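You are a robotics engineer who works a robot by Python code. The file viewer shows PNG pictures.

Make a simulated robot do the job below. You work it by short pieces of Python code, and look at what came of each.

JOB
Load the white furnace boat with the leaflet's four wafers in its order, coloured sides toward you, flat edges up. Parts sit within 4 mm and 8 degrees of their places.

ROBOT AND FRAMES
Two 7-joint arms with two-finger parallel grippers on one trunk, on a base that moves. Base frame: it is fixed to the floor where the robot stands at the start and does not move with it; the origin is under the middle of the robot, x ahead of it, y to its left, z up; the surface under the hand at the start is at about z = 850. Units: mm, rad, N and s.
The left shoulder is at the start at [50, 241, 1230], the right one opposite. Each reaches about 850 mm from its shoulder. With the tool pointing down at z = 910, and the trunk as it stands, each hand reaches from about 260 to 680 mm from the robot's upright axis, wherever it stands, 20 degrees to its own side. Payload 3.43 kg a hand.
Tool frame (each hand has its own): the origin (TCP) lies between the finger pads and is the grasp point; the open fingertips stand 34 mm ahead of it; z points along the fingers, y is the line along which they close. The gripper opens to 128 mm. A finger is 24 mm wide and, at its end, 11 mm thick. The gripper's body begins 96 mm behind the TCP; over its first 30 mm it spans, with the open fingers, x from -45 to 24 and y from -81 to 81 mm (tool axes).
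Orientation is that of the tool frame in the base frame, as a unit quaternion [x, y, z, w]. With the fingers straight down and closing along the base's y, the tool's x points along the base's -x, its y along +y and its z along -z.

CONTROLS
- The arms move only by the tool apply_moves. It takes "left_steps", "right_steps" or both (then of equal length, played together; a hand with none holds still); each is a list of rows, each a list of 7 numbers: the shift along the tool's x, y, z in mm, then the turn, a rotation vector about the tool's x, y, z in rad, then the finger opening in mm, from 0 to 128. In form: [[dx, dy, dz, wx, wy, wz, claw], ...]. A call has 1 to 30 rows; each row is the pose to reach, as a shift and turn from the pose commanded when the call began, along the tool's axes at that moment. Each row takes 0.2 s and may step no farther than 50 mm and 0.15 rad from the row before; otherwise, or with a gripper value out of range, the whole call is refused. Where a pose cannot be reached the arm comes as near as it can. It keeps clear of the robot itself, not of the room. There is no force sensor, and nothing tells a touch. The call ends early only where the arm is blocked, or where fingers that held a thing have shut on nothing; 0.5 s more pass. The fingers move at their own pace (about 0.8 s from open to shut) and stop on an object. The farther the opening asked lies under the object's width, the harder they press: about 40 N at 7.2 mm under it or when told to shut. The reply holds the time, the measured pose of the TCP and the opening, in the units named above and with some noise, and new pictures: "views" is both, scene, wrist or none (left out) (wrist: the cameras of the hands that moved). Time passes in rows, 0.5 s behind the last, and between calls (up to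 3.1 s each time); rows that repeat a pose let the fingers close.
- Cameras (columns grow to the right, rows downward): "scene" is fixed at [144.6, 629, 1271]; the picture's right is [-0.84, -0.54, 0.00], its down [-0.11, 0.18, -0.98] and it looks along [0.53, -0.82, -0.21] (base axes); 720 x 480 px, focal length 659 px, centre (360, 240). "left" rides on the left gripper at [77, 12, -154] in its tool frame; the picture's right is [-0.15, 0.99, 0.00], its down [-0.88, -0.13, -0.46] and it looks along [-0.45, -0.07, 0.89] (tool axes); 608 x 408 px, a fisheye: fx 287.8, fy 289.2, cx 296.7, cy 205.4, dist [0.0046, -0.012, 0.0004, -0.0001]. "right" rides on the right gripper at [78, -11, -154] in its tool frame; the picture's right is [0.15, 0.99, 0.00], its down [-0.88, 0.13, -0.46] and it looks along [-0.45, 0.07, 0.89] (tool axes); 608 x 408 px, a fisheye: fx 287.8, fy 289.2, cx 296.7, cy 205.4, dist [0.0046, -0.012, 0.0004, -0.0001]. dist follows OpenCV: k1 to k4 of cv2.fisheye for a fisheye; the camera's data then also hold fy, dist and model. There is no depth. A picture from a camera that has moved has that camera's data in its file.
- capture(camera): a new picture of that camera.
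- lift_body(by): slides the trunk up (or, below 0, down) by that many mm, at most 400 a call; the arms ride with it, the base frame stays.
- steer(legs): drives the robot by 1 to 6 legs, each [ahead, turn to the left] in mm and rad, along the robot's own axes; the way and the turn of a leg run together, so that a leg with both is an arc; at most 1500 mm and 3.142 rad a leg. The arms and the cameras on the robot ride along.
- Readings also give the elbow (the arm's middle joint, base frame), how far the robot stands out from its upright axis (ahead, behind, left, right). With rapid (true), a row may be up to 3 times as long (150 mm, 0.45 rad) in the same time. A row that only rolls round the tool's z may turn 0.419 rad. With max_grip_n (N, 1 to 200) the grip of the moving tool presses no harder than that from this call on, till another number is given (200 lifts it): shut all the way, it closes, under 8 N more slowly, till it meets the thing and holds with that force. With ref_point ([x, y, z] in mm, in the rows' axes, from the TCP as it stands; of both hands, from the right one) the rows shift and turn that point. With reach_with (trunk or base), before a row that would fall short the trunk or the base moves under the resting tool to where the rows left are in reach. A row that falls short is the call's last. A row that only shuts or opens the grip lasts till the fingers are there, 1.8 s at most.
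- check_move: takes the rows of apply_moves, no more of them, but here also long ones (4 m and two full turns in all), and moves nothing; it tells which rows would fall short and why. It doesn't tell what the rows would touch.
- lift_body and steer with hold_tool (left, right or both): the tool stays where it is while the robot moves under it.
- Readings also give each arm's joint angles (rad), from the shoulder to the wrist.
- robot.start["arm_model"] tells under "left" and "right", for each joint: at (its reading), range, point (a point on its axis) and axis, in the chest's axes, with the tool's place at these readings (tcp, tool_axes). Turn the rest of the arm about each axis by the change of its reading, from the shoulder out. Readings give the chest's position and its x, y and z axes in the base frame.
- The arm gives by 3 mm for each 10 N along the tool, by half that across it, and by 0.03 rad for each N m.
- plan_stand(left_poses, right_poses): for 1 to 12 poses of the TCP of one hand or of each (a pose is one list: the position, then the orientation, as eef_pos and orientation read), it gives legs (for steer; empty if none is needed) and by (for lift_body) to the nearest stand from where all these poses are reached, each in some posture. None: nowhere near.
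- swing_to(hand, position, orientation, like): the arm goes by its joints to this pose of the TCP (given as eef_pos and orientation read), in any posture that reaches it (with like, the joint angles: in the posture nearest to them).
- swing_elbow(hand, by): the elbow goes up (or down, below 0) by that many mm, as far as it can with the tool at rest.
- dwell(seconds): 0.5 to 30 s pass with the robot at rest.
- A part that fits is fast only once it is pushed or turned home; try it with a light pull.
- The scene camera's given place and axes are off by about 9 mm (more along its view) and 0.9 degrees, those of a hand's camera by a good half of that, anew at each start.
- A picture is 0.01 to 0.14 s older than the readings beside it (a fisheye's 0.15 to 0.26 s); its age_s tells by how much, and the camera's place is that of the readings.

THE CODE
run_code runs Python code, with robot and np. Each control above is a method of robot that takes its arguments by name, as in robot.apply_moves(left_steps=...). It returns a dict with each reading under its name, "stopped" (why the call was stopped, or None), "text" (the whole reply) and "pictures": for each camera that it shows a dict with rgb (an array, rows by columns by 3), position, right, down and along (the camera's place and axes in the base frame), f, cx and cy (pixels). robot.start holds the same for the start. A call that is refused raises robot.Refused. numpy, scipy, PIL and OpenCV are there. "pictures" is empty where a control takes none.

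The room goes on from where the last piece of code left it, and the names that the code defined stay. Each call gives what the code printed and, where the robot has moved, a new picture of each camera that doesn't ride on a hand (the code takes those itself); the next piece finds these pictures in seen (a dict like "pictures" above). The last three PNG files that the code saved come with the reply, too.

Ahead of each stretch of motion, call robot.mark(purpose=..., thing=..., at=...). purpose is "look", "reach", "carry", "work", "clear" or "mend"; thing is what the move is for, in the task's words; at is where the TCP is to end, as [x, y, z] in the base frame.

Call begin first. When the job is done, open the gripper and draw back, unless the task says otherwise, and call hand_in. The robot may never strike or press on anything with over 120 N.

Request:
begin()

```text
The code runs in /workdir/runs/start0.
time: 0.0
left_eef_pos: [277.8, 125.6, 1191.5]
left_orientation: [0.001, 1.0, -0.001, 0.0]
left_width: 128.2
left_joint angles: [2.096, 0.672, -1.372, 2.161, -0.923, 1.749, -1.55]
left_elbow: [266.9, 417.6, 1363.9]
right_eef_pos: [567.2, -223.6, 1301.1]
right_orientation: [0.001, 1.0, 0.0, 0.001]
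right_width: 128.0
right_joint angles: [2.182, 0.199, -1.89, 0.487, 2.023, -2.011, 0.293]
right_elbow: [308.5, -284.3, 1402.2]
trunk travel left (down, up): [-401.0, 0.0]
robot x, y, heading: [2.5, 1.2, -0.001]
stands out: [612.0, 280.0, 482.0, 348.0]
chest position: [1.4, 0.4, 1229.8]
chest axes: [[1.0, 0.0, 0.0], [0.0, 1.0, 0.0], [0.0, 0.0, 1.0]]
at 0 s; pictures: scene
```

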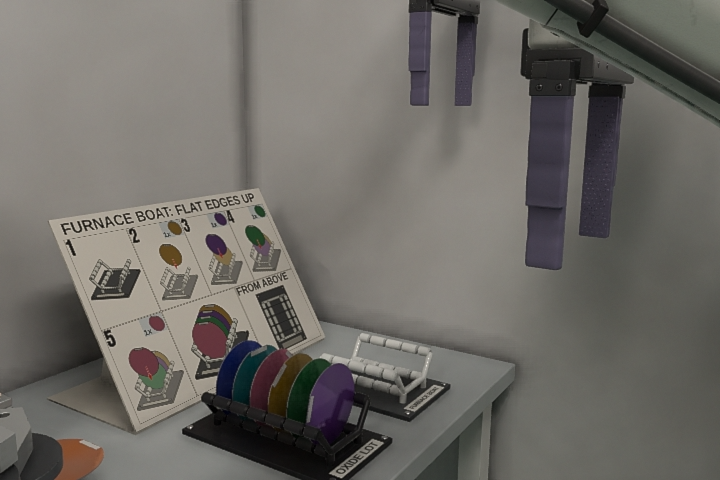

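```python
from PIL import Image
import cv2, json
print(robot.start.keys())
print(robot.start['arm_model'])
def save(p,name,scale=1,box=None):
    im=Image.fromarray(p['rgb'] if isinstance(p,dict) else p)
    if box: im=im.crop(box)
    if scale!=1: im=im.resize((int(im.width*scale),int(im.height*scale)),Image.LANCZOS)
    im.save(name)
P0={}
for c in ['scene','left','right']:
    r=robot.capture(camera=c)
    P0[c]=r['pictures'][c]
    print(c,{k:v for k,v in P0[c].items() if k!='rgb'})
save(P0['scene'],'s.png',4,(30,170,350,440))
save(P0['left'],'l.png',2)
save(P0['right'],'r.png',2)
```

```text
dict_keys(['stopped', 'text', 'time', 'left_eef_pos', 'left_orientation', 'left_width', 'left_joint angles', 'left_elbow', 'right_eef_pos', 'right_orientation', 'right_width', 'right_joint angles', 'right_elbow', 'trunk travel left (down, up)', 'robot x, y, heading', 'stands out', 'chest position', 'chest axes', 'pictures', 'arm_model'])
{'left': {'at': [2.09684, 0.67125, -1.37113, 2.16002, -0.92398, 1.74952, -1.5495], 'range': [[-1.15192, 2.96706], [-0.40143, 2.56563], [-2.56563, 2.56563], [0.03491, 2.51327], [-2.86234, 2.86234], [-2.00713, 2.00713], [-3.00197, 3.00197]], 'point': [[50.0, 176.8, 0.0], [50.0, 241.2, 0.0], [113.0, 299.0, 36.6], [268.5, 418.6, 131.4], [282.5, 326.0, 160.4], [278.3, 125.3, 196.9], [278.2, 125.3, 141.9]], 'axis': [[0.0, -1.0, 0.0], [-0.5021, 0.0, 0.8648], [-0.6772, -0.622, -0.3932], [0.5988, -0.1553, -0.7857], [0.0208, 0.9837, -0.1786], [0.9998, -0.0213, -0.0008], [0.0008, 0.0008, 1.0]], 'slides': [False, False, False, False, False, False, False], 'tcp': [278.1, 125.1, -39.1], 'tool_axes': [[-1.0, 0.0, 0.0008], [0.0, 1.0, -0.0008], [-0.0008, -0.0008, -1.0]]}, 'right': {'at': [2.18236, 0.19862, -1.89072, 0.48677, 2.02353, -2.00992, 0.29269], 'range':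 [[-1.15192, 2.96706], [-0.40143, 2.56563], [-2.56563, 2.56563], [0.03491, 2.51327], [-2.86234, 2.86234], [-2.00713, 2.00713], [-3.00197, 3.00197]], 'point': [[50.0, -176.7, 0.0], [50.0, -241.1, 0.0], [124.6, -259.5, 52.3], [305.5, -283.7, 171.5], [390.2, -276.9, 220.4], [566.8, -223.7, 307.6], [566.9, -223.7, 252.6]], 'axis': [[0.0, -1.0, 0.0], [0.5741, 0.0, -0.8188], [0.8027, -0.1973, 0.5628], [-0.4942, 0.3084, 0.8128], [0.8656, 0.261, 0.4273], [0.2884, -0.9575, 0.0005], [0.0023, 0.0002, -1.0]], 'slides': [False, False, False, False, False, False, False], 'tcp': [567.3, -223.7, 71.6], 'tool_axes': [[-1.0, 0.0001, -0.0023], [0.0001, 1.0, 0.0002], [0.0023, 0.0002, -1.0]]}}
scene {'position': array([ 144.6,  629. , 1271. ]), 'right': array([-0.843 , -0.5379,  0.    ]), 'down': array([-0.1144,  0.1793, -0.9771]), 'along': array([ 0.5256, -0.8237, -0.2127]), 'f': 659.4, 'cx': 360.0, 'cy': 240.0, 'age_s': 0.119}
left {'position': array([ 203. ,  136. , 1344.6]), 'right': array([ 0.146 ,  0.9893, -0.003 ]), 'down': array([ 0.8807, -0.1285,  0.4559]), 'along': array([ 0.4506, -0.0691, -0.8901]), 'f': 287.8, 'cx': 296.7, 'cy': 205.4, 'fy': 289.2, 'dist': array([ 0.0046, -0.012 ,  0.0004, -0.0001]), 'model': 'fisheye', 'age_s': 0.153}
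right {'position': array([ 488.9, -236.3, 1455.2]), 'right': array([-1.452e-01,  9.894e-01, -6.000e-04]), 'down': array([0.879 , 0.1292, 0.459 ]), 'along': array([ 0.4542,  0.0661, -0.8885]), 'f': 287.8, 'cx': 296.7, 'cy': 205.4, 'fy': 289.2, 'dist': array([ 0.0046, -0.012 ,  0.0004, -0.0001]), 'model': 'fisheye', 'age_s': 0.173}
at 0 s; pictures: s.png, l.png, r.png
```

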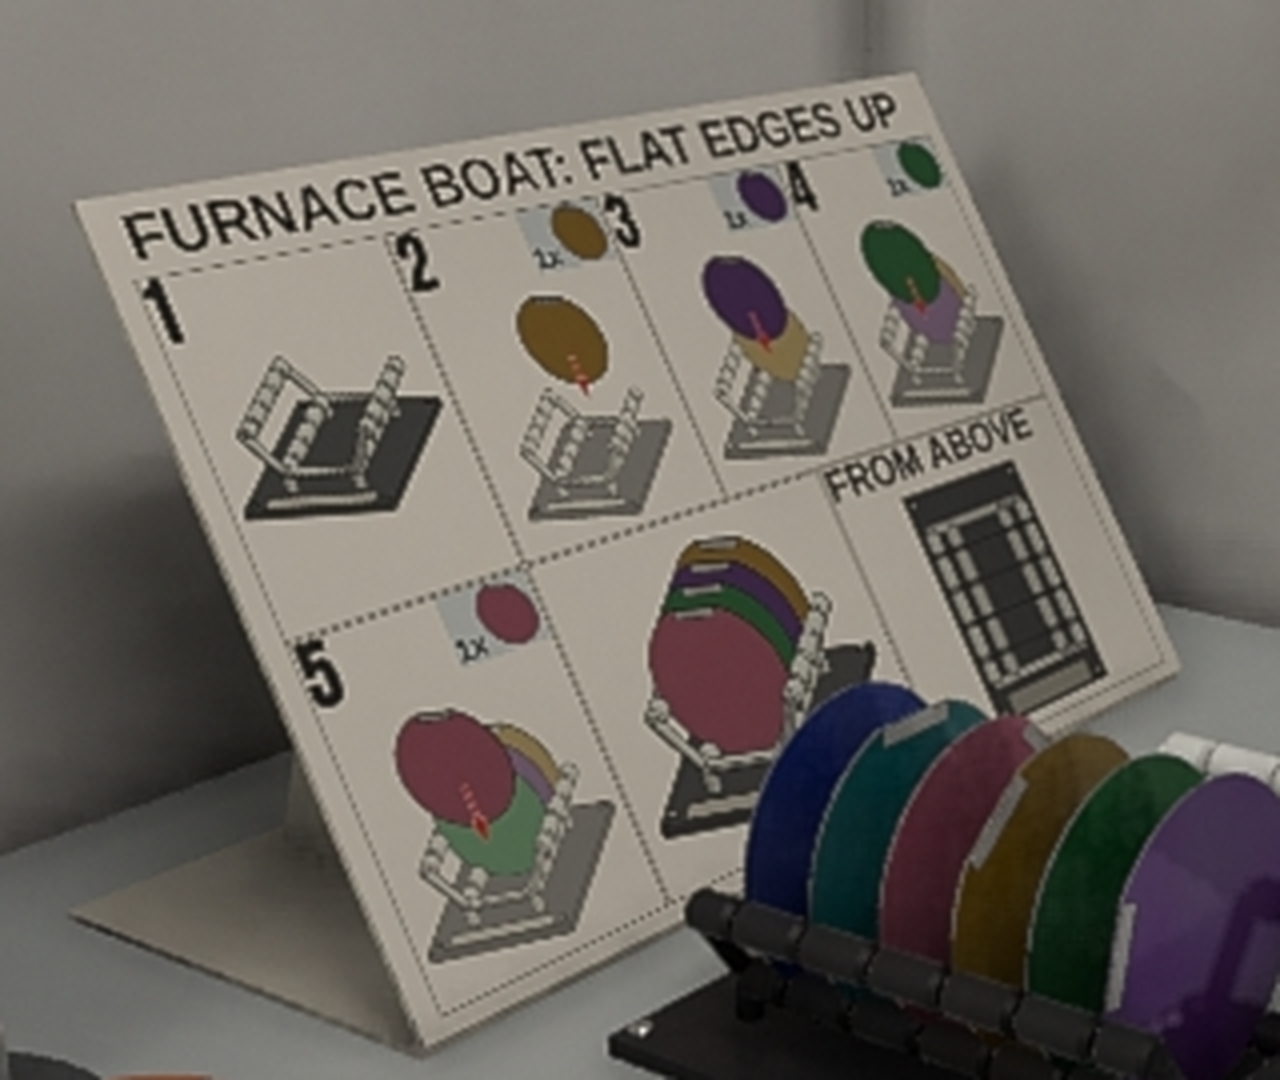

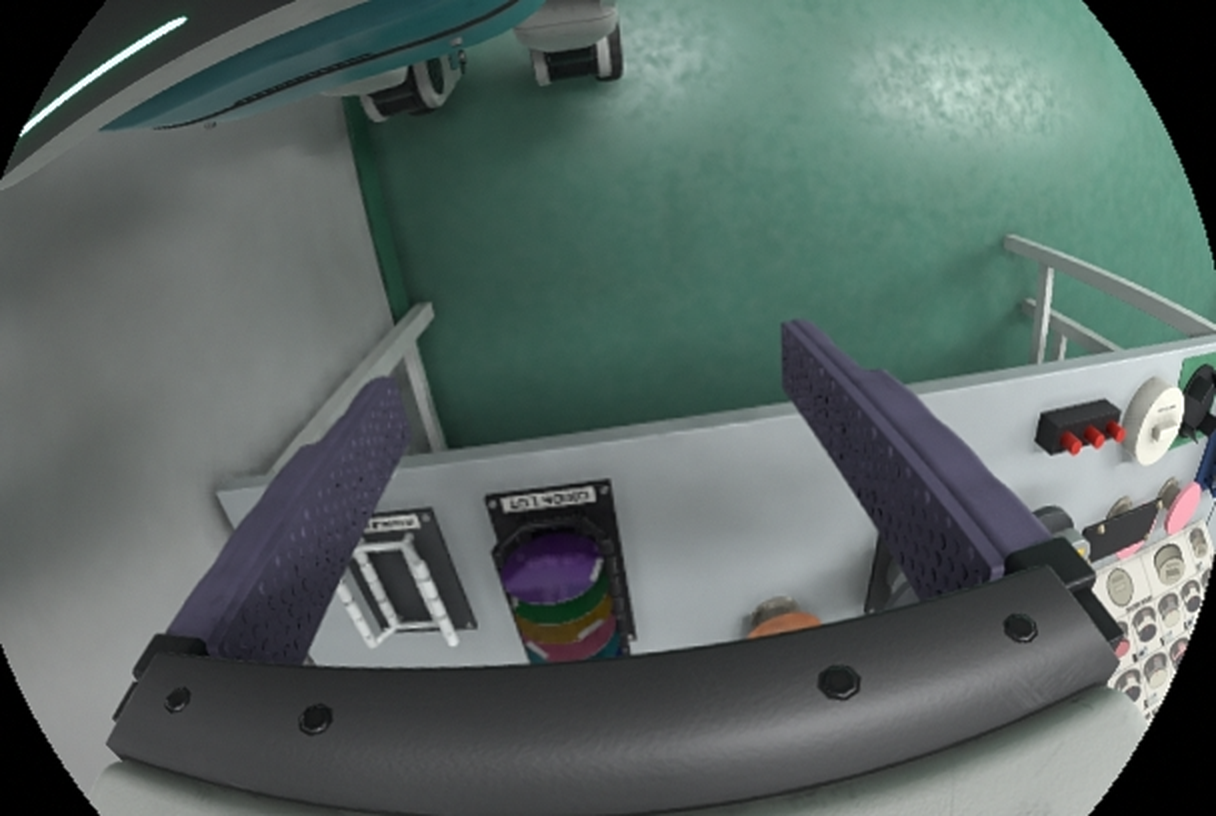

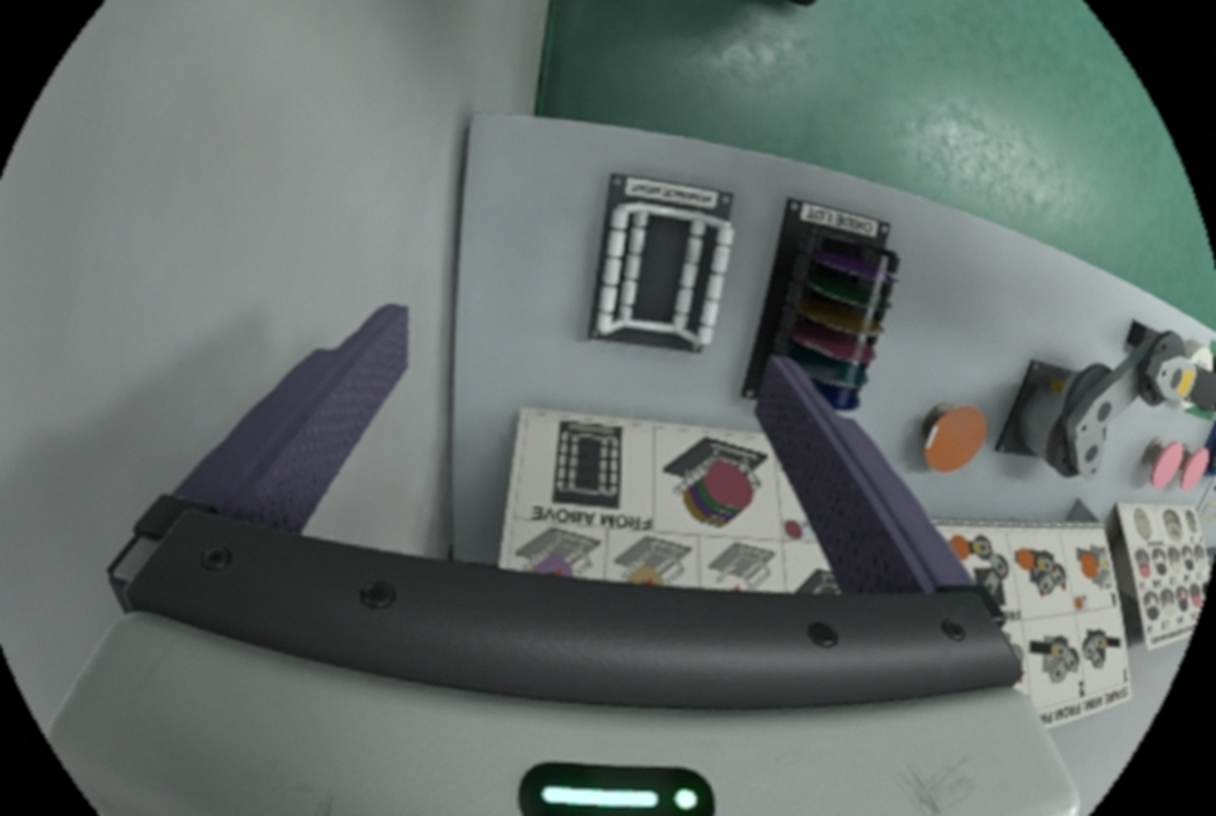

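```python
def avg(c,n=8):
    ps=[robot.capture(camera=c)['pictures'][c] for i in range(n)]
    p=dict(ps[-1]); p['rgb']=np.mean([q['rgb'].astype(float) for q in ps],0).round().astype(np.uint8)
    for k in ['position','right','down','along']: p[k]=np.mean([q[k] for q in ps],0)
    return p
for c in P0: P0[c]=avg(c)
def bright(rgb,g=0.7): return (255*(rgb/255.)**g).astype(np.uint8)
save(bright(P0['scene']['rgb']),'s.png',5,(170,310,470,480))
save(bright(P0['left']['rgb']),'l.png',7,(150,225,330,340))
save(bright(P0['right']['rgb']),'r.png',7,(280,75,470,215))
```

```text
at 0 s; pictures: s.png, l.png, r.png
```

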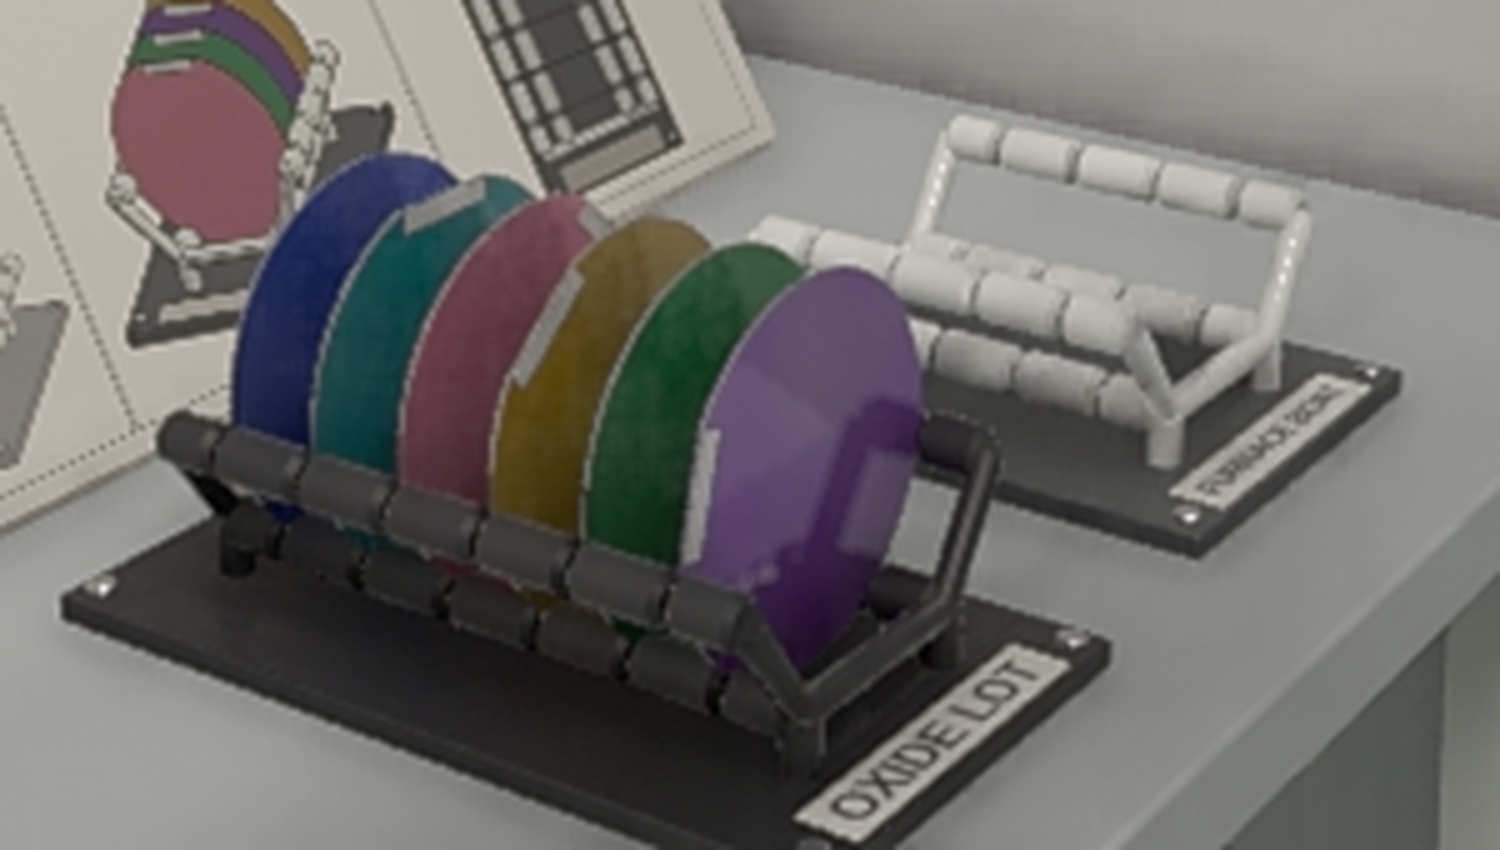

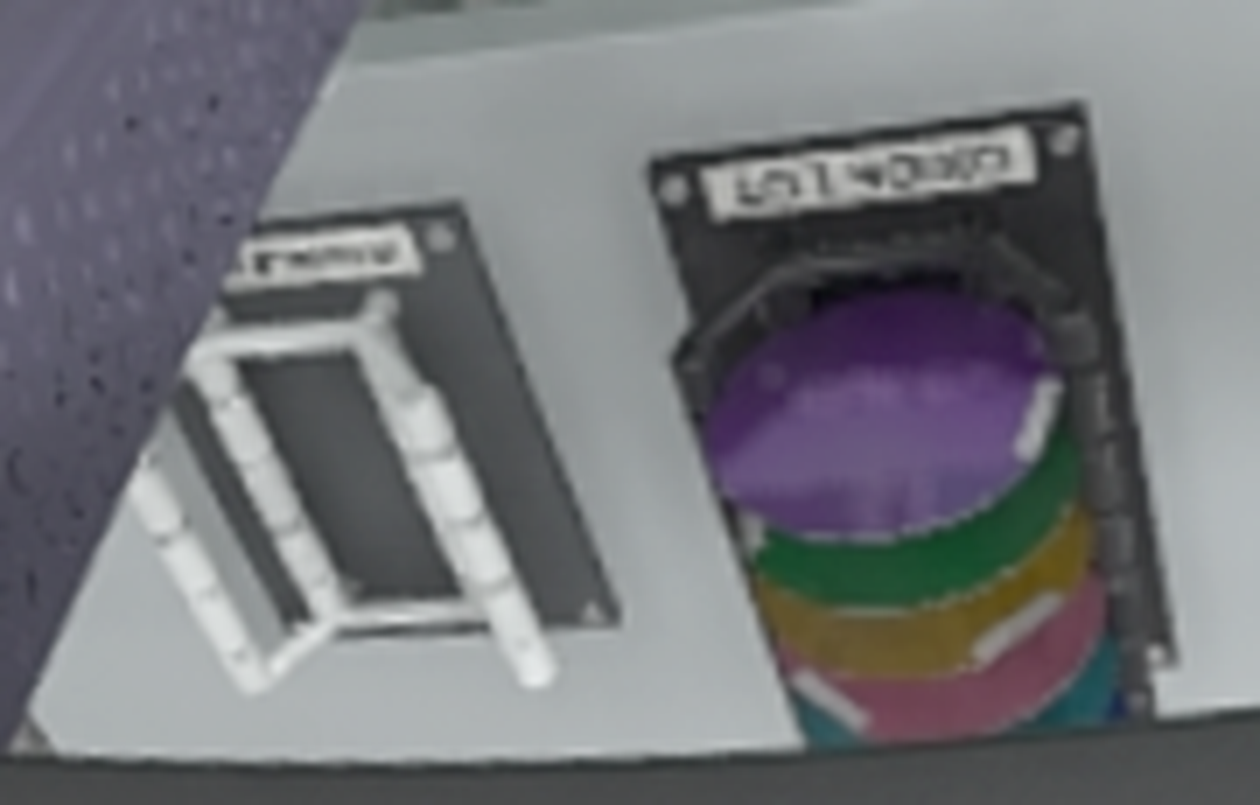

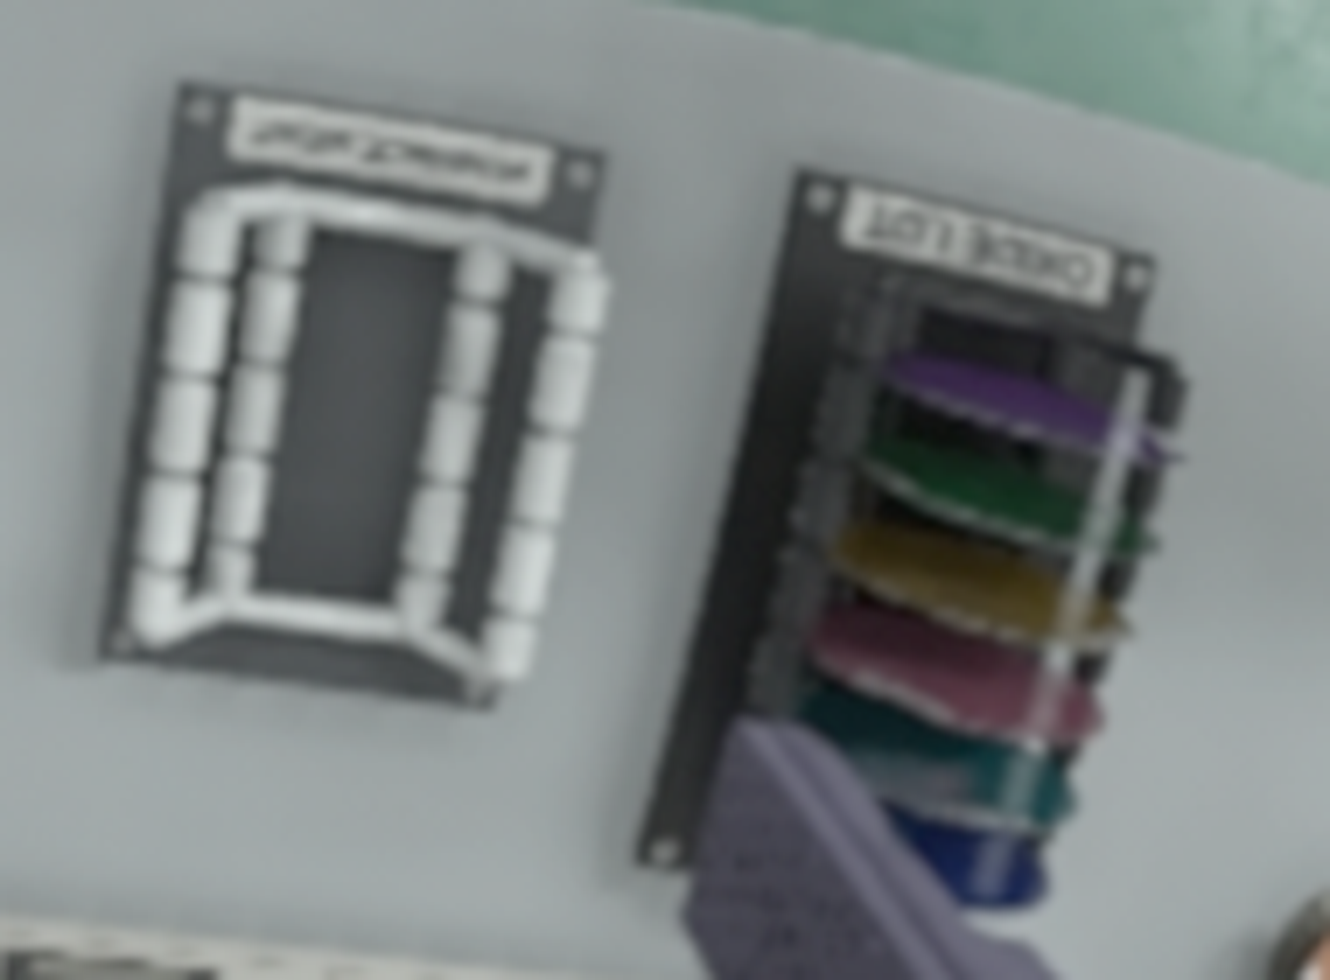

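```python
from scipy.spatial.transform import Rotation as Rot
from scipy.optimize import least_squares
def camR(p):
    M=np.array([p['right'],p['down'],p['along']]).T
    u,s,vt=np.linalg.svd(M); return u@vt
def proj(p,X):
    X=np.atleast_2d(X).astype(float)
    c=(X-p['position'])@camR(p)
    if p.get('model')=='fisheye':
        r=np.hypot(c[:,0],c[:,1])+1e-12; th=np.arctan2(r,c[:,2]); k=p['dist']
        td=th*(1+k[0]*th**2+k[1]*th**4+k[2]*th**6+k[3]*th**8)
        return np.c_[p['cx']+p['f']*td*c[:,0]/r,p['cy']+p['fy']*td*c[:,1]/r]
    return np.c_[p['cx']+p['f']*c[:,0]/c[:,2],p['cy']+p['f']*c[:,1]/c[:,2]]
def ray(p,uv):
    uv=np.atleast_2d(uv).astype(float)
    if p.get('model')=='fisheye':
        x=(uv[:,0]-p['cx'])/p['f'];y=(uv[:,1]-p['cy'])/p['fy'];td=np.hypot(x,y)+1e-12;th=td.copy();k=p['dist']
        for i in range(20): th=td/(1+k[0]*th**2+k[1]*th**4+k[2]*th**6+k[3]*th**8)
        c=np.c_[np.sin(th)*x/td,np.sin(th)*y/td,np.cos(th)]
    else:
        c=np.c_[(uv[:,0]-p['cx'])/p['f'],(uv[:,1]-p['cy'])/p['f'],np.ones(len(uv))]
        c/=np.linalg.norm(c,axis=1)[:,None]
    return c@camR(p).T
def tri(obs):
    A=np.zeros((3,3));b=np.zeros(3)
    for p,uv in obs:
        d=ray(p,uv)[0];M=np.eye(3)-np.outer(d,d);A+=M;b+=M@p['position']
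    X=np.linalg.solve(A,b)
    return X,[np.round(proj(p,X)[0]-uv,1) for p,uv in obs]
def onplane(p,uv,n,d):
    r=ray(p,uv);n=np.array(n,float);t=(d-p['position']@n)/(r@n);return p['position']+r*t[:,None]
def un(x0,y0,s): return lambda X,Y:np.array([x0+X/s-.5,y0+Y/s-.5])
S=un(170,310,5);L=un(150,225,7);Rr=un(280,75,7)
feat={'Bfl':{'scene':S(102,587),'left':L(1157,655)},
'Bnr':{'scene':S(1073,637),'left':L(675,188),'right':Rr(820,196)},
'Bnl':{'scene':S(812,850),'left':L(1063,139),'right':Rr(1135,276)},
'Wnl':{'scene':S(1187,514),'left':L(441,236),'right':Rr(580,174)},
'Wnr':{'scene':S(1368,371),'right':Rr(200,108)},
'Wfl':{'left':L(592,612),'right':Rr(478,692)},
'WUR1':{'scene':S(1238,196),'right':Rr(203,281)},
'WUR2':{'scene':S(1156,180),'right':Rr(190,377),'left':L(172,530)},
'WUR3':{'scene':S(1075,162),'right':Rr(176,475),'left':L(208,594)},
'WUR4':{'scene':S(999,145),'right':Rr(163,571),'left':L(238,652)},
'WUL1':{'scene':S(1062,314),'right':Rr(572,336),'left':L(437,452)},
'WUL2':{'scene':S(975,290),'right':Rr(553,433),'left':L(466,522)},
'WUL3':{'scene':S(892,268),'right':Rr(535,527),'left':L(492,588)},
'WUL4':{'scene':S(812,247),'right':Rr(515,619)},
}
np.set_printoptions(suppress=True,precision=2,linewidth=150)
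for k,v in feat.items(): print(k,*tri([(P0[c],uv) for c,uv in v.items()]))
```

```text
Bfl [748.72  96.74 865.91] [array([-4.5, -5.8]), array([-0.9, -3.6])]
Bnr [525.4  -19.04 863.46] [array([-1.9, -5.3]), array([-0. , -4.8]), array([-0.2,  2. ])]
Bnl [524.3   94.94 863.71] [array([-1.7, -4.5]), array([-0.8, -4.4]), array([0.3, 2.2])]
Wnl [534.48 -94.98 863.13] [array([-1.8, -5.9]), array([ 0.8, -4.9]), array([-0.7,  1.8])]
Wnr [ 531.64 -206.97  853.56] [array([-0.1, -0. ]), array([-0. , -0.1])]
Wfl [693.09 -92.88 883.05] [array([-1.5, -1.4]), array([1.2, 1.9])]
WUR1 [ 574.5  -201.54  901.75] [array([-0.8, -0.2]), array([-0.2, -0.6])]
WUR2 [ 605.01 -202.05  911.33] [array([-2., -7.]), array([-0.9,  1.9]), array([ 1.1, -5.8])]
WUR3 [ 633.3  -201.17  911.96] [array([-2.1, -7.2]), array([-0.7,  2.1]), array([ 0.9, -6.1])]
WUR4 [ 660.9  -200.85  912.63] [array([-2.2, -7.5]), array([-0.8,  1.8]), array([ 1. , -6.1])]
WUL1 [576.64 -98.73 911.05] [array([-2. , -6.9]), array([-0.5,  2.3]), array([ 0.5, -6.1])]
WUL2 [604.62 -98.37 912.15] [array([-2., -7.]), array([-0.4,  2.4]), array([ 0.4, -6.2])]
WUL3 [632.11 -98.07 913.37] [array([-2. , -7.5]), array([-0.5,  2.4]), array([ 0.6, -6.3])]
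WUL4 [656.57 -96.26 904.18] [array([-0.9, -0.4]), array([-0.2, -0.6])]
at 0 s; pictures: none, as the robot has not moved
```

```python
print('wall floor R',onplane(P0['right'],[[268,55],[274,2]],[0,0,1],0))
print('wall floor L',onplane(P0['left'],[[195,155],[172,52],[204,152],[180,55]],[0,0,1],0))
print('table R',onplane(P0['right'],[[236,57],[226,200],[227,275],[350,70],[450,95]],[0,0,1],850))
print('table S',onplane(P0['scene'],[[515,364],[392,479],[322,321]],[0,0,1],850))
print('wheels',onplane(P0['left'],[[290,40],[200,58],[310,38]],[0,0,1],60))
print('leaflet',onplane(P0['scene'],[[135,433],[325,337],[48,399]],[0,0,1],850),onplane(P0['right'],[[260,204]],[0,0,1],850))
save(bright(P0['scene']['rgb']),'s.png',4,(390,0,660,290))
save(bright(P0['right']['rgb']),'r.png',4,(130,130,470,300))
save(bright(P0['left']['rgb']),'l.png',4,(130,130,470,300))
```

```text
wall floor R [[ 444.88 -384.28    0.  ]
 [ 170.28 -393.67    0.  ]]
wall floor L [[ 526.93 -436.58    0.  ]
 [  -5.28 -434.37    0.  ]
 [ 520.66 -384.45    0.  ]
 [  21.49 -396.43    0.  ]]
table R [[ 480.87 -362.96  850.  ]
 [ 808.58 -360.7   850.  ]
 [1045.16 -354.32  850.  ]
 [ 475.31 -128.4   850.  ]
 [ 472.19  110.19  850.  ]]
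table S [[ 469.48 -344.2   850.  ]
 [ 473.78   46.11  850.  ]
 [ 853.34 -346.16  850.  ]]
wheels [[  72.65  122.61   60.  ]
 [  69.58 -281.     60.  ]
 [  75.79  207.95   60.  ]]
leaflet [[ 802.89  132.87  850.  ]
 [ 798.38 -279.05  850.  ]
 [ 986.86  135.07  850.  ]] [[ 807.28 -278.    850.  ]]
at 0 s; pictures: s.png, r.png, l.png
```

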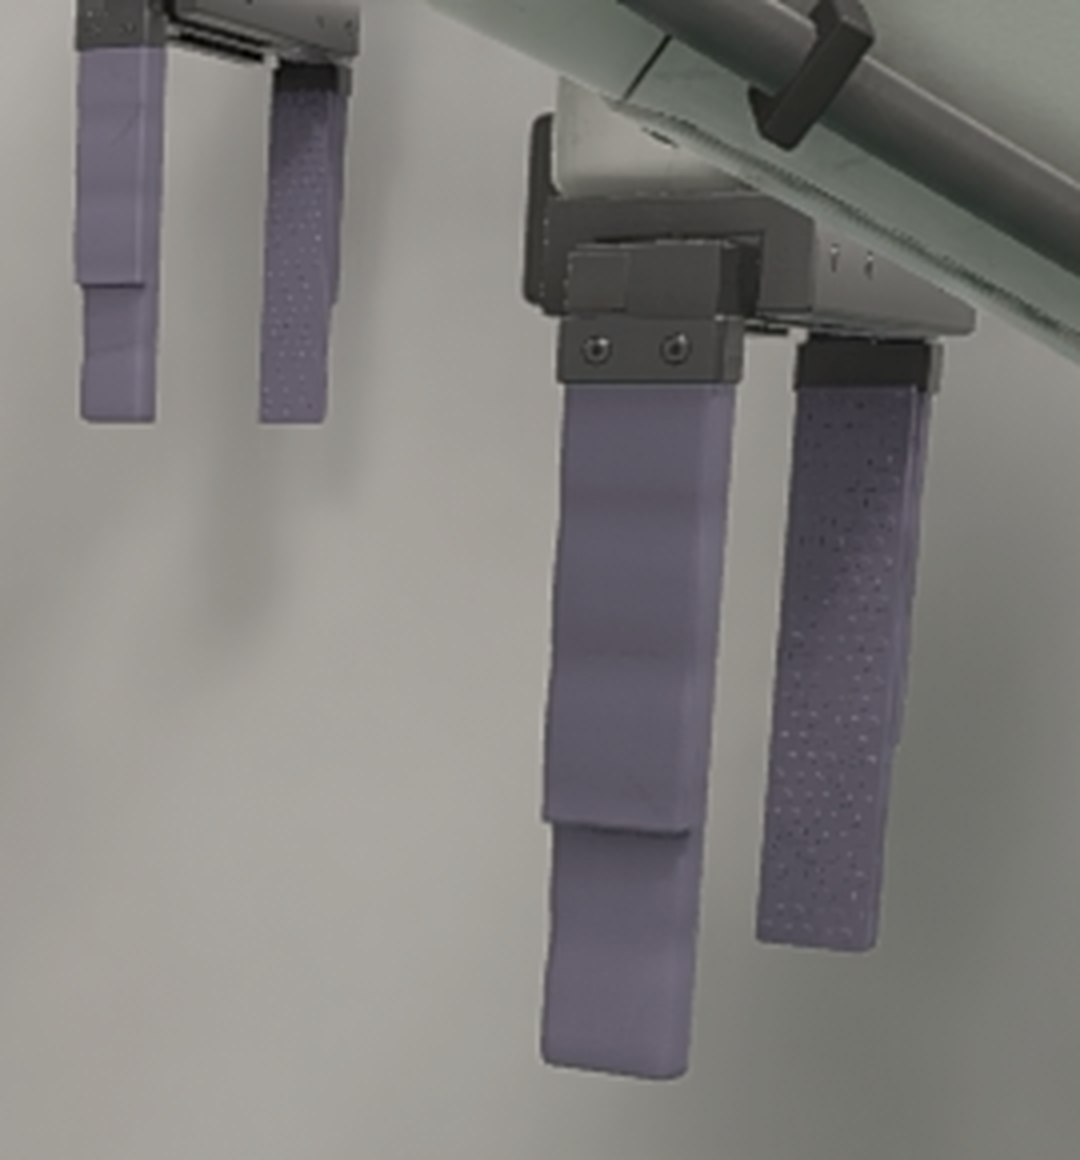

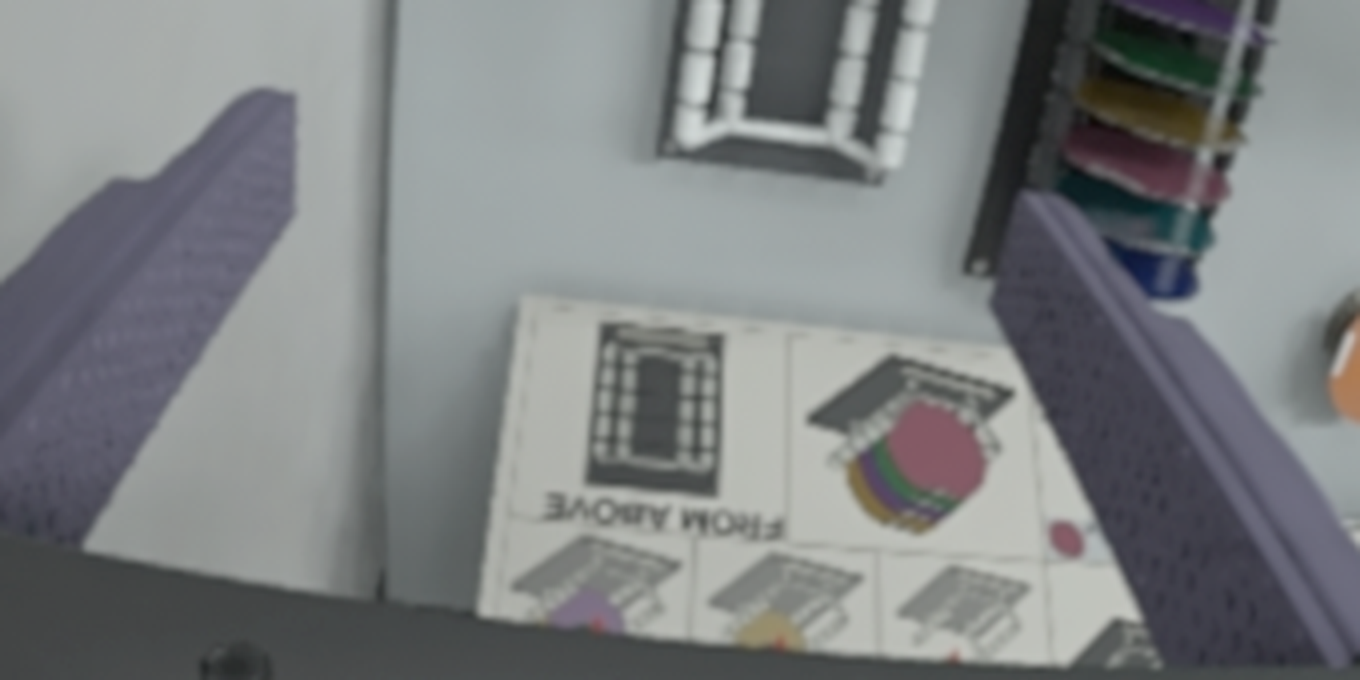

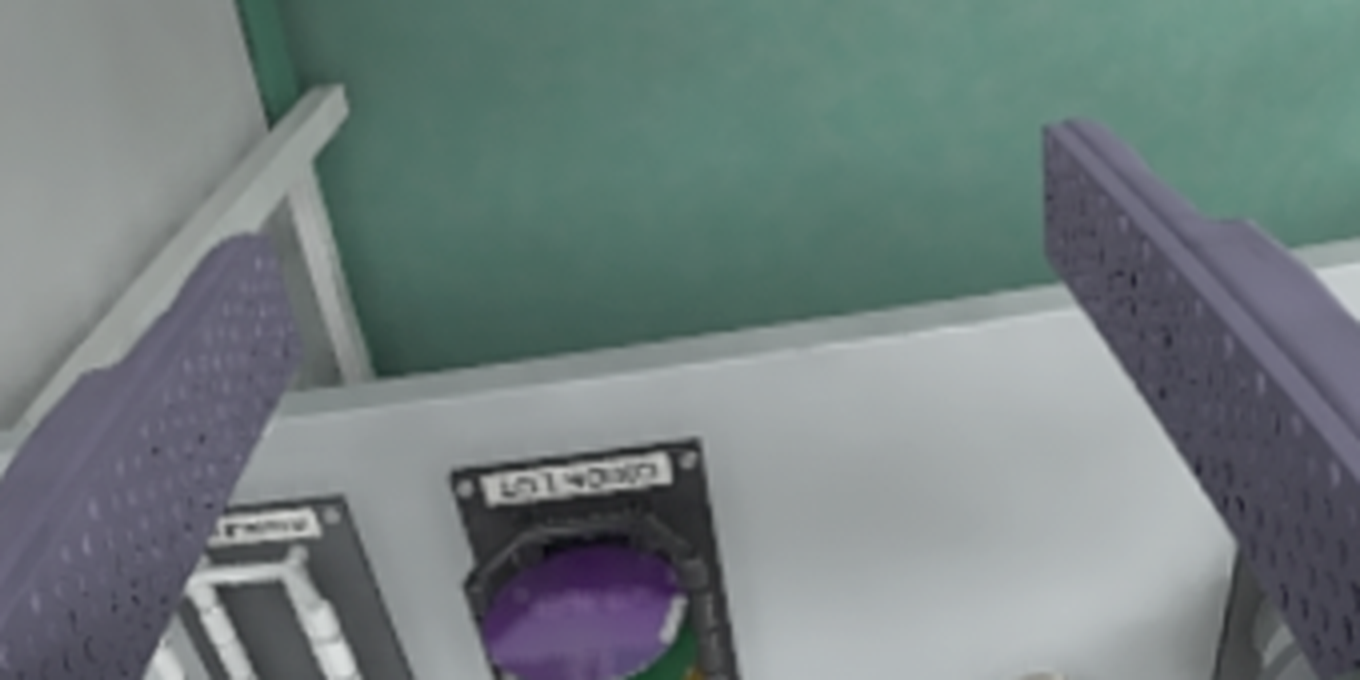

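```python
def snap(cams=('scene','left','right'),n=8):
    out={};rs=[]
    for c in cams:
        r=[robot.capture(camera=c) for i in range(n)];rs+=r
        ps=[x['pictures'][c] for x in r]
        p=dict(ps[-1]); p['rgb']=np.mean([q['rgb'].astype(float) for q in ps],0).round().astype(np.uint8)
        for k in ['position','right','down','along']: p[k]=np.mean([q[k] for q in ps],0)
        out[c]=p
    out['rs']=[{k:v for k,v in x.items() if k!='pictures'} for x in rs]
    return out
s=snap()
print(s['rs'][0]);print(s['rs'][10])
for i in range(3):
    p=robot.capture(camera='right')['pictures']['right'];print(p['position'],p['along'],p['rgb'][100,100])
```

```text
{'stopped': None, 'text': 'taken', 'taken': ''}
{'stopped': None, 'text': 'taken', 'taken': ''}
[ 488.9 -236.3 1455.2] [ 0.45  0.07 -0.89] [119 123 123]
[ 488.9 -236.3 1455.2] [ 0.45  0.07 -0.89] [128 132 130]
[ 488.9 -236.3 1455.2] [ 0.45  0.07 -0.89] [140 145 143]
at 0 s; pictures: none, as the robot has not moved
```

```python
st=robot.start
def toolpose(r,h): return np.array(r[h+'_eef_pos'],float),Rot.from_quat(r[h+'_orientation']).as_matrix()
TL=(np.array([278.0,125.3,1191.2]),np.array(st['arm_model']['left']['tool_axes']).T)
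TR=(np.array([567.25,-223.65,1301.4]),np.array(st['arm_model']['right']['tool_axes']).T)
def tw(T,p): return T[0]+T[1]@np.array(p,float)
S2=un(390,0,4);H=un(130,130,4)
known=[('right',tw(TR,[12,-64,34]),H(296,94)),('right',tw(TR,[-12,-64,34]),H(296,213)),('right',tw(TR,[12,64,34]),H(1022,191)),('right',tw(TR,[-12,64,34]),H(990,305)),
('left',tw(TL,[12,-64,34]),H(268,236)),('left',tw(TL,[-12,-64,34]),H(303,352)),('left',tw(TL,[12,64,34]),H(1044,128)),('left',tw(TL,[-12,64,34]),H(1046,252)),
('scene',tw(TR,[-12,-64,34]),S2(260,423)),('scene',tw(TR,[12,-64,34]),S2(322,424)),('scene',tw(TR,[12,64,34]),S2(155,422)),
('scene',tw(TL,[-12,-64,34]),S2(757,941)),('scene',tw(TL,[12,-64,34]),S2(868,952)),('scene',tw(TL,[12,64,34]),S2(688,1072))]
for c,X,uv in known: print(c,proj(P0[c],X)[0]-uv)
def corr(p,e):
    q=dict(p);R=camR(p);q['position']=p['position']+R@e[:3]
    R=R@Rot.from_rotvec(e[3:6]).as_matrix();q['right'],q['down'],q['along']=R.T;return q
feat.pop('Wfl',None)
feat['Tcorner']={'scene':np.array([515,363.5]),'right':np.array([235.5,56.5]),'left':np.array([108.5,245.5])}
feat['Leaf']={'scene':S(775,135),'right':H(523,296)}
names=list(feat);cams=['scene','left','right']
def res(x):
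    E={c:x[6*i:6*i+6] for i,c in enumerate(cams)};C={c:corr(P0[c],E[c]) for c in cams};r=[]
    for c,X,uv in known: r+=list((proj(C[c],X)[0]-uv)/1.0)
    for i,n in enumerate(names):
        for c,uv in feat[n].items(): r+=list((proj(C[c],x[18+3*i:21+3*i])[0]-uv)/(0.5 if n[1]!='U' and n[0]!='T' else 1.2))
    r+=list(E['scene']/[5,5,8,.01,.01,.01])
    for c in cams[1:]: r+=list(E[c]/[3,3,4,.006,.006,.006])
    return np.array(r)
x0=np.r_[np.zeros(18),np.concatenate([tri([(P0[c],uv) for c,uv in feat[n].items()])[0] for n in names])]
so=least_squares(res,x0,x_scale='jac');x=so.x
E={c:x[6*i:6*i+6] for i,c in enumerate(cams)};C0={c:corr(P0[c],E[c]) for c in cams}
for c in cams: print(c,E[c][:3],np.degrees(E[c][3:]))
for i,n in enumerate(names): print(n,x[18+3*i:21+3*i])
print(so.fun)
```

```text
right [7.09 2.96]
right [6.24 4.38]
right [2.76 3.45]
right [2.28 3.9 ]
left [ 11.2  -11.44]
left [ 10.88 -11.04]
left [-4.05 -9.29]
left [-3.76 -8.77]
scene [-9.69 -6.33]
scene [-10.36  -6.51]
scene [-8.9  -5.72]
scene [-6.59 -3.19]
scene [-5.51 -2.9 ]
scene [-4.92 -0.4 ]
scene [ -1.76   6.41 -10.53] [ 0.63 -0.6  -0.84]
left [ 1.64 -7.13 15.56] [ 0.29  0.33 -0.01]
right [2.35 1.05 3.98] [-0.38  0.29  0.07]
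Bfl [747.38 104.16 858.16]
Bnr [526.36 -12.28 859.88]
Bnl [525.   101.15 859.26]
Wnl [535.93 -87.76 859.71]
Wnr [ 537.43 -200.83  859.53]
WUR1 [ 580.2  -195.35  907.04]
WUR2 [ 607.81 -194.66  906.47]
WUR3 [ 636.38 -193.94  906.5 ]
WUR4 [ 664.34 -193.67  906.51]
WUL1 [578.75 -91.64 905.93]
WUL2 [607.05 -91.29 906.44]
WUL3 [634.93 -90.97 906.87]
WUL4 [662.45 -90.11 906.35]
Tcorner [ 484.38 -357.18  851.18]
Leaf [ 808.   -270.21  856.3 ]
[ 0.73 -1.15  0.09  0.86 -0.12 -0.49 -0.67  0.6   0.15 -1.57  1.    0.64 -0.48 -1.28 -0.57  1.54 -0.51 -0.36 -1.33 -0.39  0.62 -0.43 -0.65  0.06
  0.02  0.56  0.41  0.09 -0.13 -0.16 -0.11 -0.39 -0.14  0.23 -0.4   0.43  0.26 -0.31 -0.01  0.15 -0.14  0.41  0.15 -0.25  0.15  0.18  0.29  0.65
 -0.14 -0.37  0.31  0.04  0.1   0.42  0.06  0.01  0.02  0.08  0.25 -0.06 -0.04  0.26  0.25 -0.12  0.22 -0.13  0.01  0.39  0.16 -0.38  0.14 -0.28
 -0.16  0.19  0.44 -0.48  0.14 -0.16 -0.01  0.39  0.11 -0.42  0.15 -0.22 -0.06  0.41  0.21 -0.54  0.16 -0.4  -0.21  0.39  0.48 -0.79  0.08  0.03
  0.03  0.11 -0.45  0.21 -0.08 -0.65 -0.24  0.32  0.16  0.08  0.07  0.22 -0.35  1.28 -1.32  1.1  -1.05 -1.47  0.55 -2.38  3.89  0.84  0.96 -0.03
  0.78  0.35  0.99 -1.1   0.85  0.2 ]
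at 0 s; pictures: none, as the robot has not moved
```

```python
P0['scene']=avg('scene',24);C0['scene']=corr(P0['scene'],E['scene'])
save(bright(P0['scene']['rgb'],.6),'s.png',9,(195,330,375,470))
```

```text
at 0 s; pictures: s.png
```

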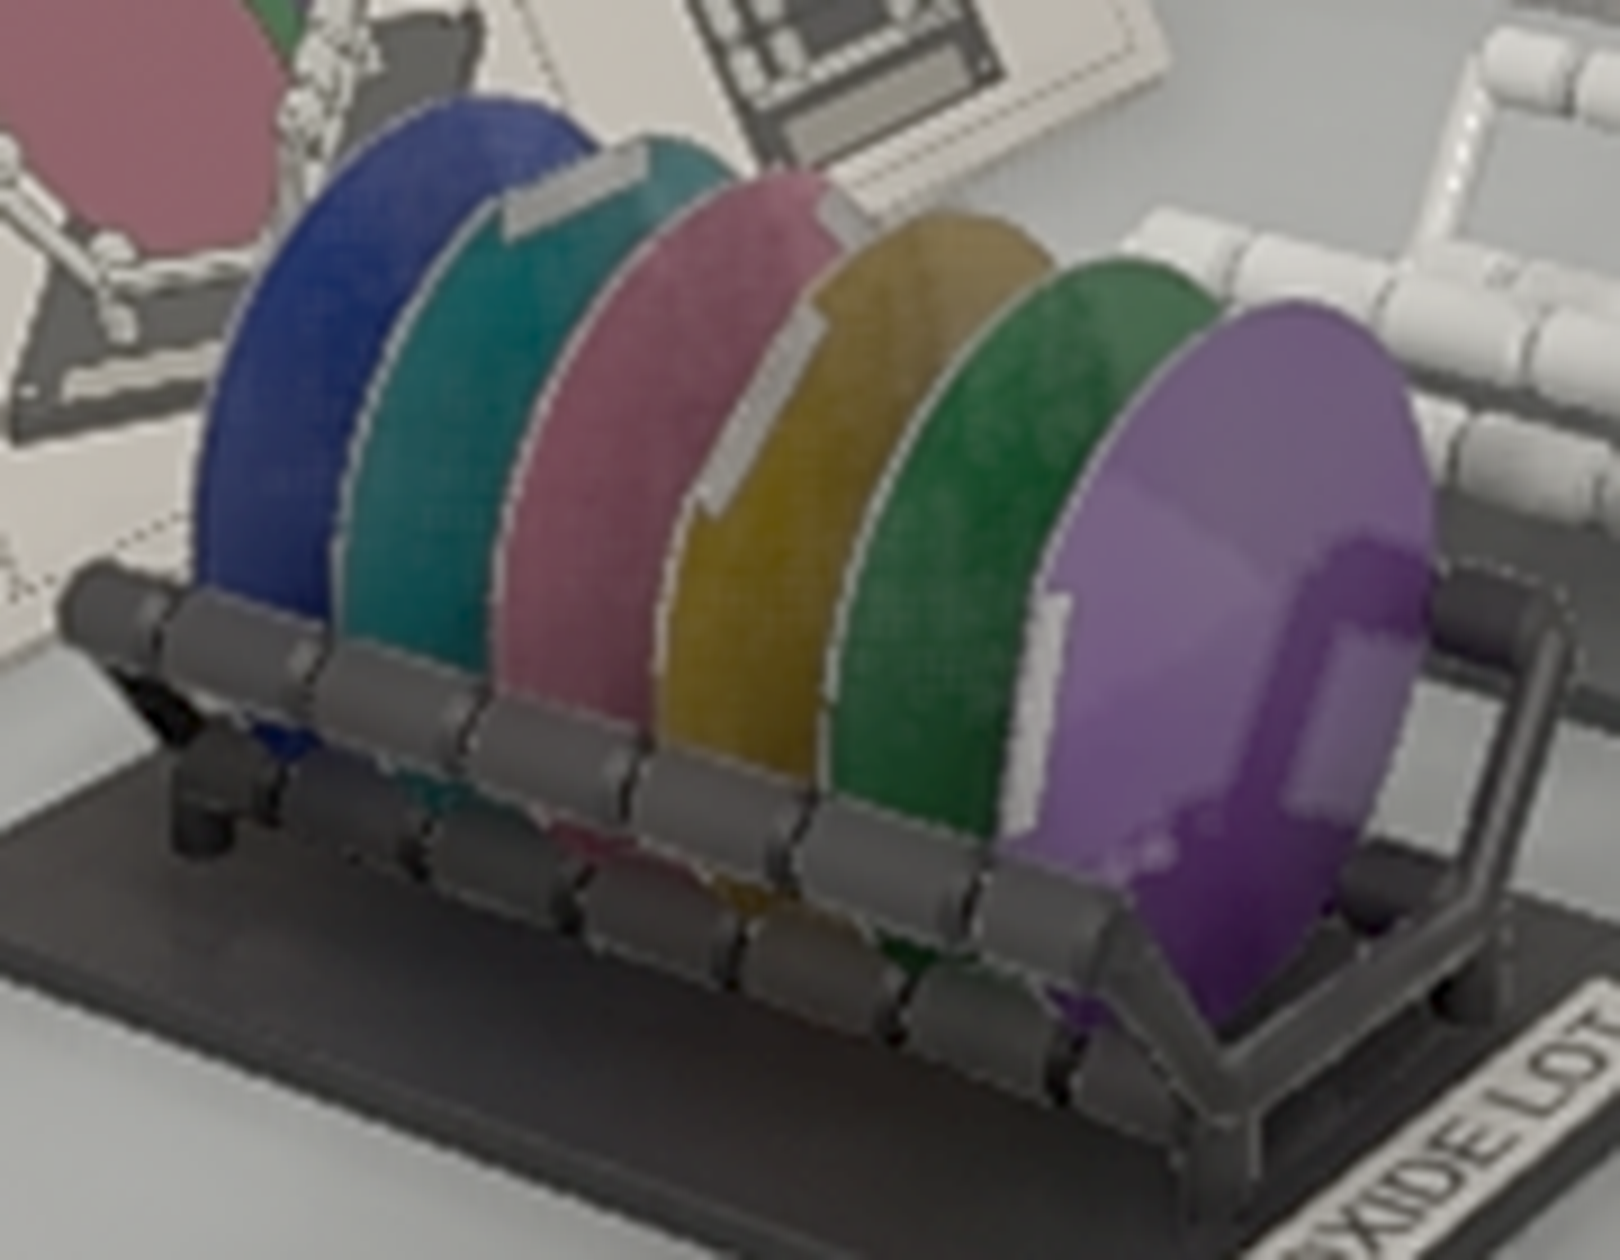

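```python
from PIL import ImageDraw
S3=un(195,330,9)
rim={'purple':{'scene':[S3(*a) for a in [(1045,565),(1085,468),(1130,398),(1200,335),(1290,301),(1360,326),(1410,402),(1433,520),(1424,650),(1390,780),(1335,900),(1250,1005)]],
 'left':[L(*a) for a in [(760,522),(860,539),(960,514),(1050,360),(990,303),(900,291),(730,385),(706,450)]],
 'right':[Rr(*a) for a in [(900,382),(1000,420),(1090,445),(1170,459)]]},
'green':{'scene':[S3(*a) for a in [(823,770),(838,640),(872,520),(925,410),(1000,318),(1120,258),(1190,280)]],'left':[L(*a) for a in [(790,592),(880,610),(980,585),(1060,505)]],'right':[Rr(*a) for a in [(880,470),(980,514),(1060,534),(1145,545)]]},
'gold':{'scene':[S3(*a) for a in [(655,720),(668,600),(687,520),(830,272),(880,235),(955,212),(1020,232)]],'left':[L(*a) for a in [(810,660),(900,679),(1080,570)]],'right':[Rr(*a) for a in [(850,563),(950,608),(1030,628),(1120,630)]]},
'pink':{'scene':[S3(*a) for a in [(492,670),(503,540),(535,420),(590,305),(680,208),(790,169)]],'left':[L(*a) for a in [(930,741),(1030,708),(1098,630)]],'right':[Rr(*a) for a in [(830,662),(1000,735),(1080,736)]]},
'teal':{'scene':[S3(*a) for a in [(335,610),(347,480),(385,350),(450,250),(680,139),(720,160)]],'right':[Rr(*a) for a in [(920,805),(1000,826),(1060,820)]]},
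'blue':{'scene':[S3(*a) for a in [(194,560),(205,420),(250,290),(330,175),(420,113),(500,96),(570,120)]],'right':[Rr(*a) for a in [(990,909),(1035,900)]]}}
wn=list(rim)
def wframe(c,yaw,lean):
    R=Rot.from_euler('ZY',[yaw,lean]).as_matrix();return np.array(c,float),R
def circ(c,R,r,a): return c+r*(np.outer(np.sin(a),R[:,1])+np.outer(np.cos(a),R[:,2]))
AA=np.linspace(-np.pi,np.pi,721)
def dcurve(pts,uv):
    uv=np.atleast_2d(uv);a=pts[:-1];t=pts[1:]-a;ln=np.linalg.norm(t,axis=1)+1e-12;t=t/ln[:,None];out=[]
    for u in uv:
        d=u-a;s=np.clip((d*t).sum(1),0,ln);e=d-t*s[:,None];n=np.linalg.norm(e,axis=1);i=n.argmin();out.append(n[i]*np.sign(t[i,0]*e[i,1]-t[i,1]*e[i,0]))
    return np.array(out)
def wf(x,i): return wframe([x[4+i],x[0]+np.tan(x[3])*(x[4+i]-570),x[1]],x[3],x[10+i])
def res(x):
    r=[]
    for i,n in enumerate(wn):
        c,R=wf(x,i)
        for cam,uv in rim[n].items(): r+=list(dcurve(proj(C0[cam],circ(c,R,x[2],AA)),np.array(uv))/.4)
        r.append(x[10+i]/.03)
    return np.array(r)
so=least_squares(res,np.r_[45,922,50,.013,570+28*np.arange(6),np.zeros(6)],x_scale='jac');xw=so.x
print(xw[:10],np.degrees(xw[3]),np.degrees(xw[10:]),np.abs(so.fun).max(),so.fun.std())
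def overlay(p,curves,name,scale,box,g=.7,pts=()):
    im=Image.fromarray(bright(p['rgb'],g)).crop(box);im=im.resize((int(im.width*scale),int(im.height*scale)),Image.BICUBIC);d=ImageDraw.Draw(im)
    for cv in curves:
        uv=(proj(p,cv)+.5-box[:2])*scale;d.line([tuple(u) for u in uv],fill=(255,255,0),width=1)
    for X in pts:
        u=(proj(p,X)[0]+.5-box[:2])*scale;d.ellipse([u[0]-3,u[1]-3,u[0]+3,u[1]+3],outline=(255,0,0))
    im.save(name)
cv=[circ(*wf(xw,i),xw[2],AA) for i in range(6)]
overlay(C0['scene'],cv,'s.png',7,(195,330,375,470));overlay(C0['left'],cv,'l.png',12,(240,250,320,340));overlay(C0['right'],cv,'r.png',10,(380,110,460,215))
flat={'purple':{'scene':[S3(1072,594),S3(1035,832)],'left':[L(1050,383),L(1027,455)]},'gold':{'scene':[S3(828,322),S3(716,516)],'left':[L(978,658),L(1058,600)]},'teal':{'scene':[S3(508,241),S3(650,173)]},'pink':{'left':[L(797,677),L(867,724)],'scene':[S3(815,210),S3(835,180)]},'green':{'left':[L(757,548)]}}
for n,v in flat.items():
    c,R=wf(xw,wn.index(n))
    for cam,uv in v.items():
        q=(onplane(C0[cam],uv,R[:,0],R[:,0]@c-.8)-c)@R
        print(n,cam,q[:,1:].ravel(),np.degrees(np.arctan2(q[:,1],q[:,2])),np.degrees(np.arctan2(q[:,1],q[:,2])).mean(),np.linalg.norm(q[0]-q[-1]))
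```

```text
[ 45.23 917.39  48.1    0.02 565.83 597.63 624.19 652.56 681.09 707.62] 0.9094582247615789 [ 2.61 -4.6  -2.37 -0.67 -2.36 -1.5 ] 2.8805874162751253 1.167675303621535
purple scene [35.79 23.35 45.49 -4.85] [56.88 96.09] 76.48367239991909 29.819205627551533
purple left [46.4  -1.05 39.91 24.96] [91.3  57.98] 74.63763172151207 26.806534968539214
gold scene [15.1  40.12 37.87 20.58] [20.63 61.47] 41.0495109673577 29.99938656461585
gold left [17.5  44.98 39.5  25.76] [21.26 56.89] 39.075644315185556 29.219056574195942
teal scene [ 14.69  38.78 -15.55  39.17] [ 20.75 -21.65] -0.4529984942005676 30.240383188201648
pink left [-42.3   19.9  -19.97  40.37] [-64.81 -26.32] -45.56526120422753 30.297113089072997
pink scene [-18.96  38.42 -23.48  41.47] [-26.27 -29.52] -27.89512896563153 5.448407543228165
green left [-40.22  20.52] [-62.97] -62.96735062043568 0.0
at 0 s; pictures: s.png, l.png, r.png
```

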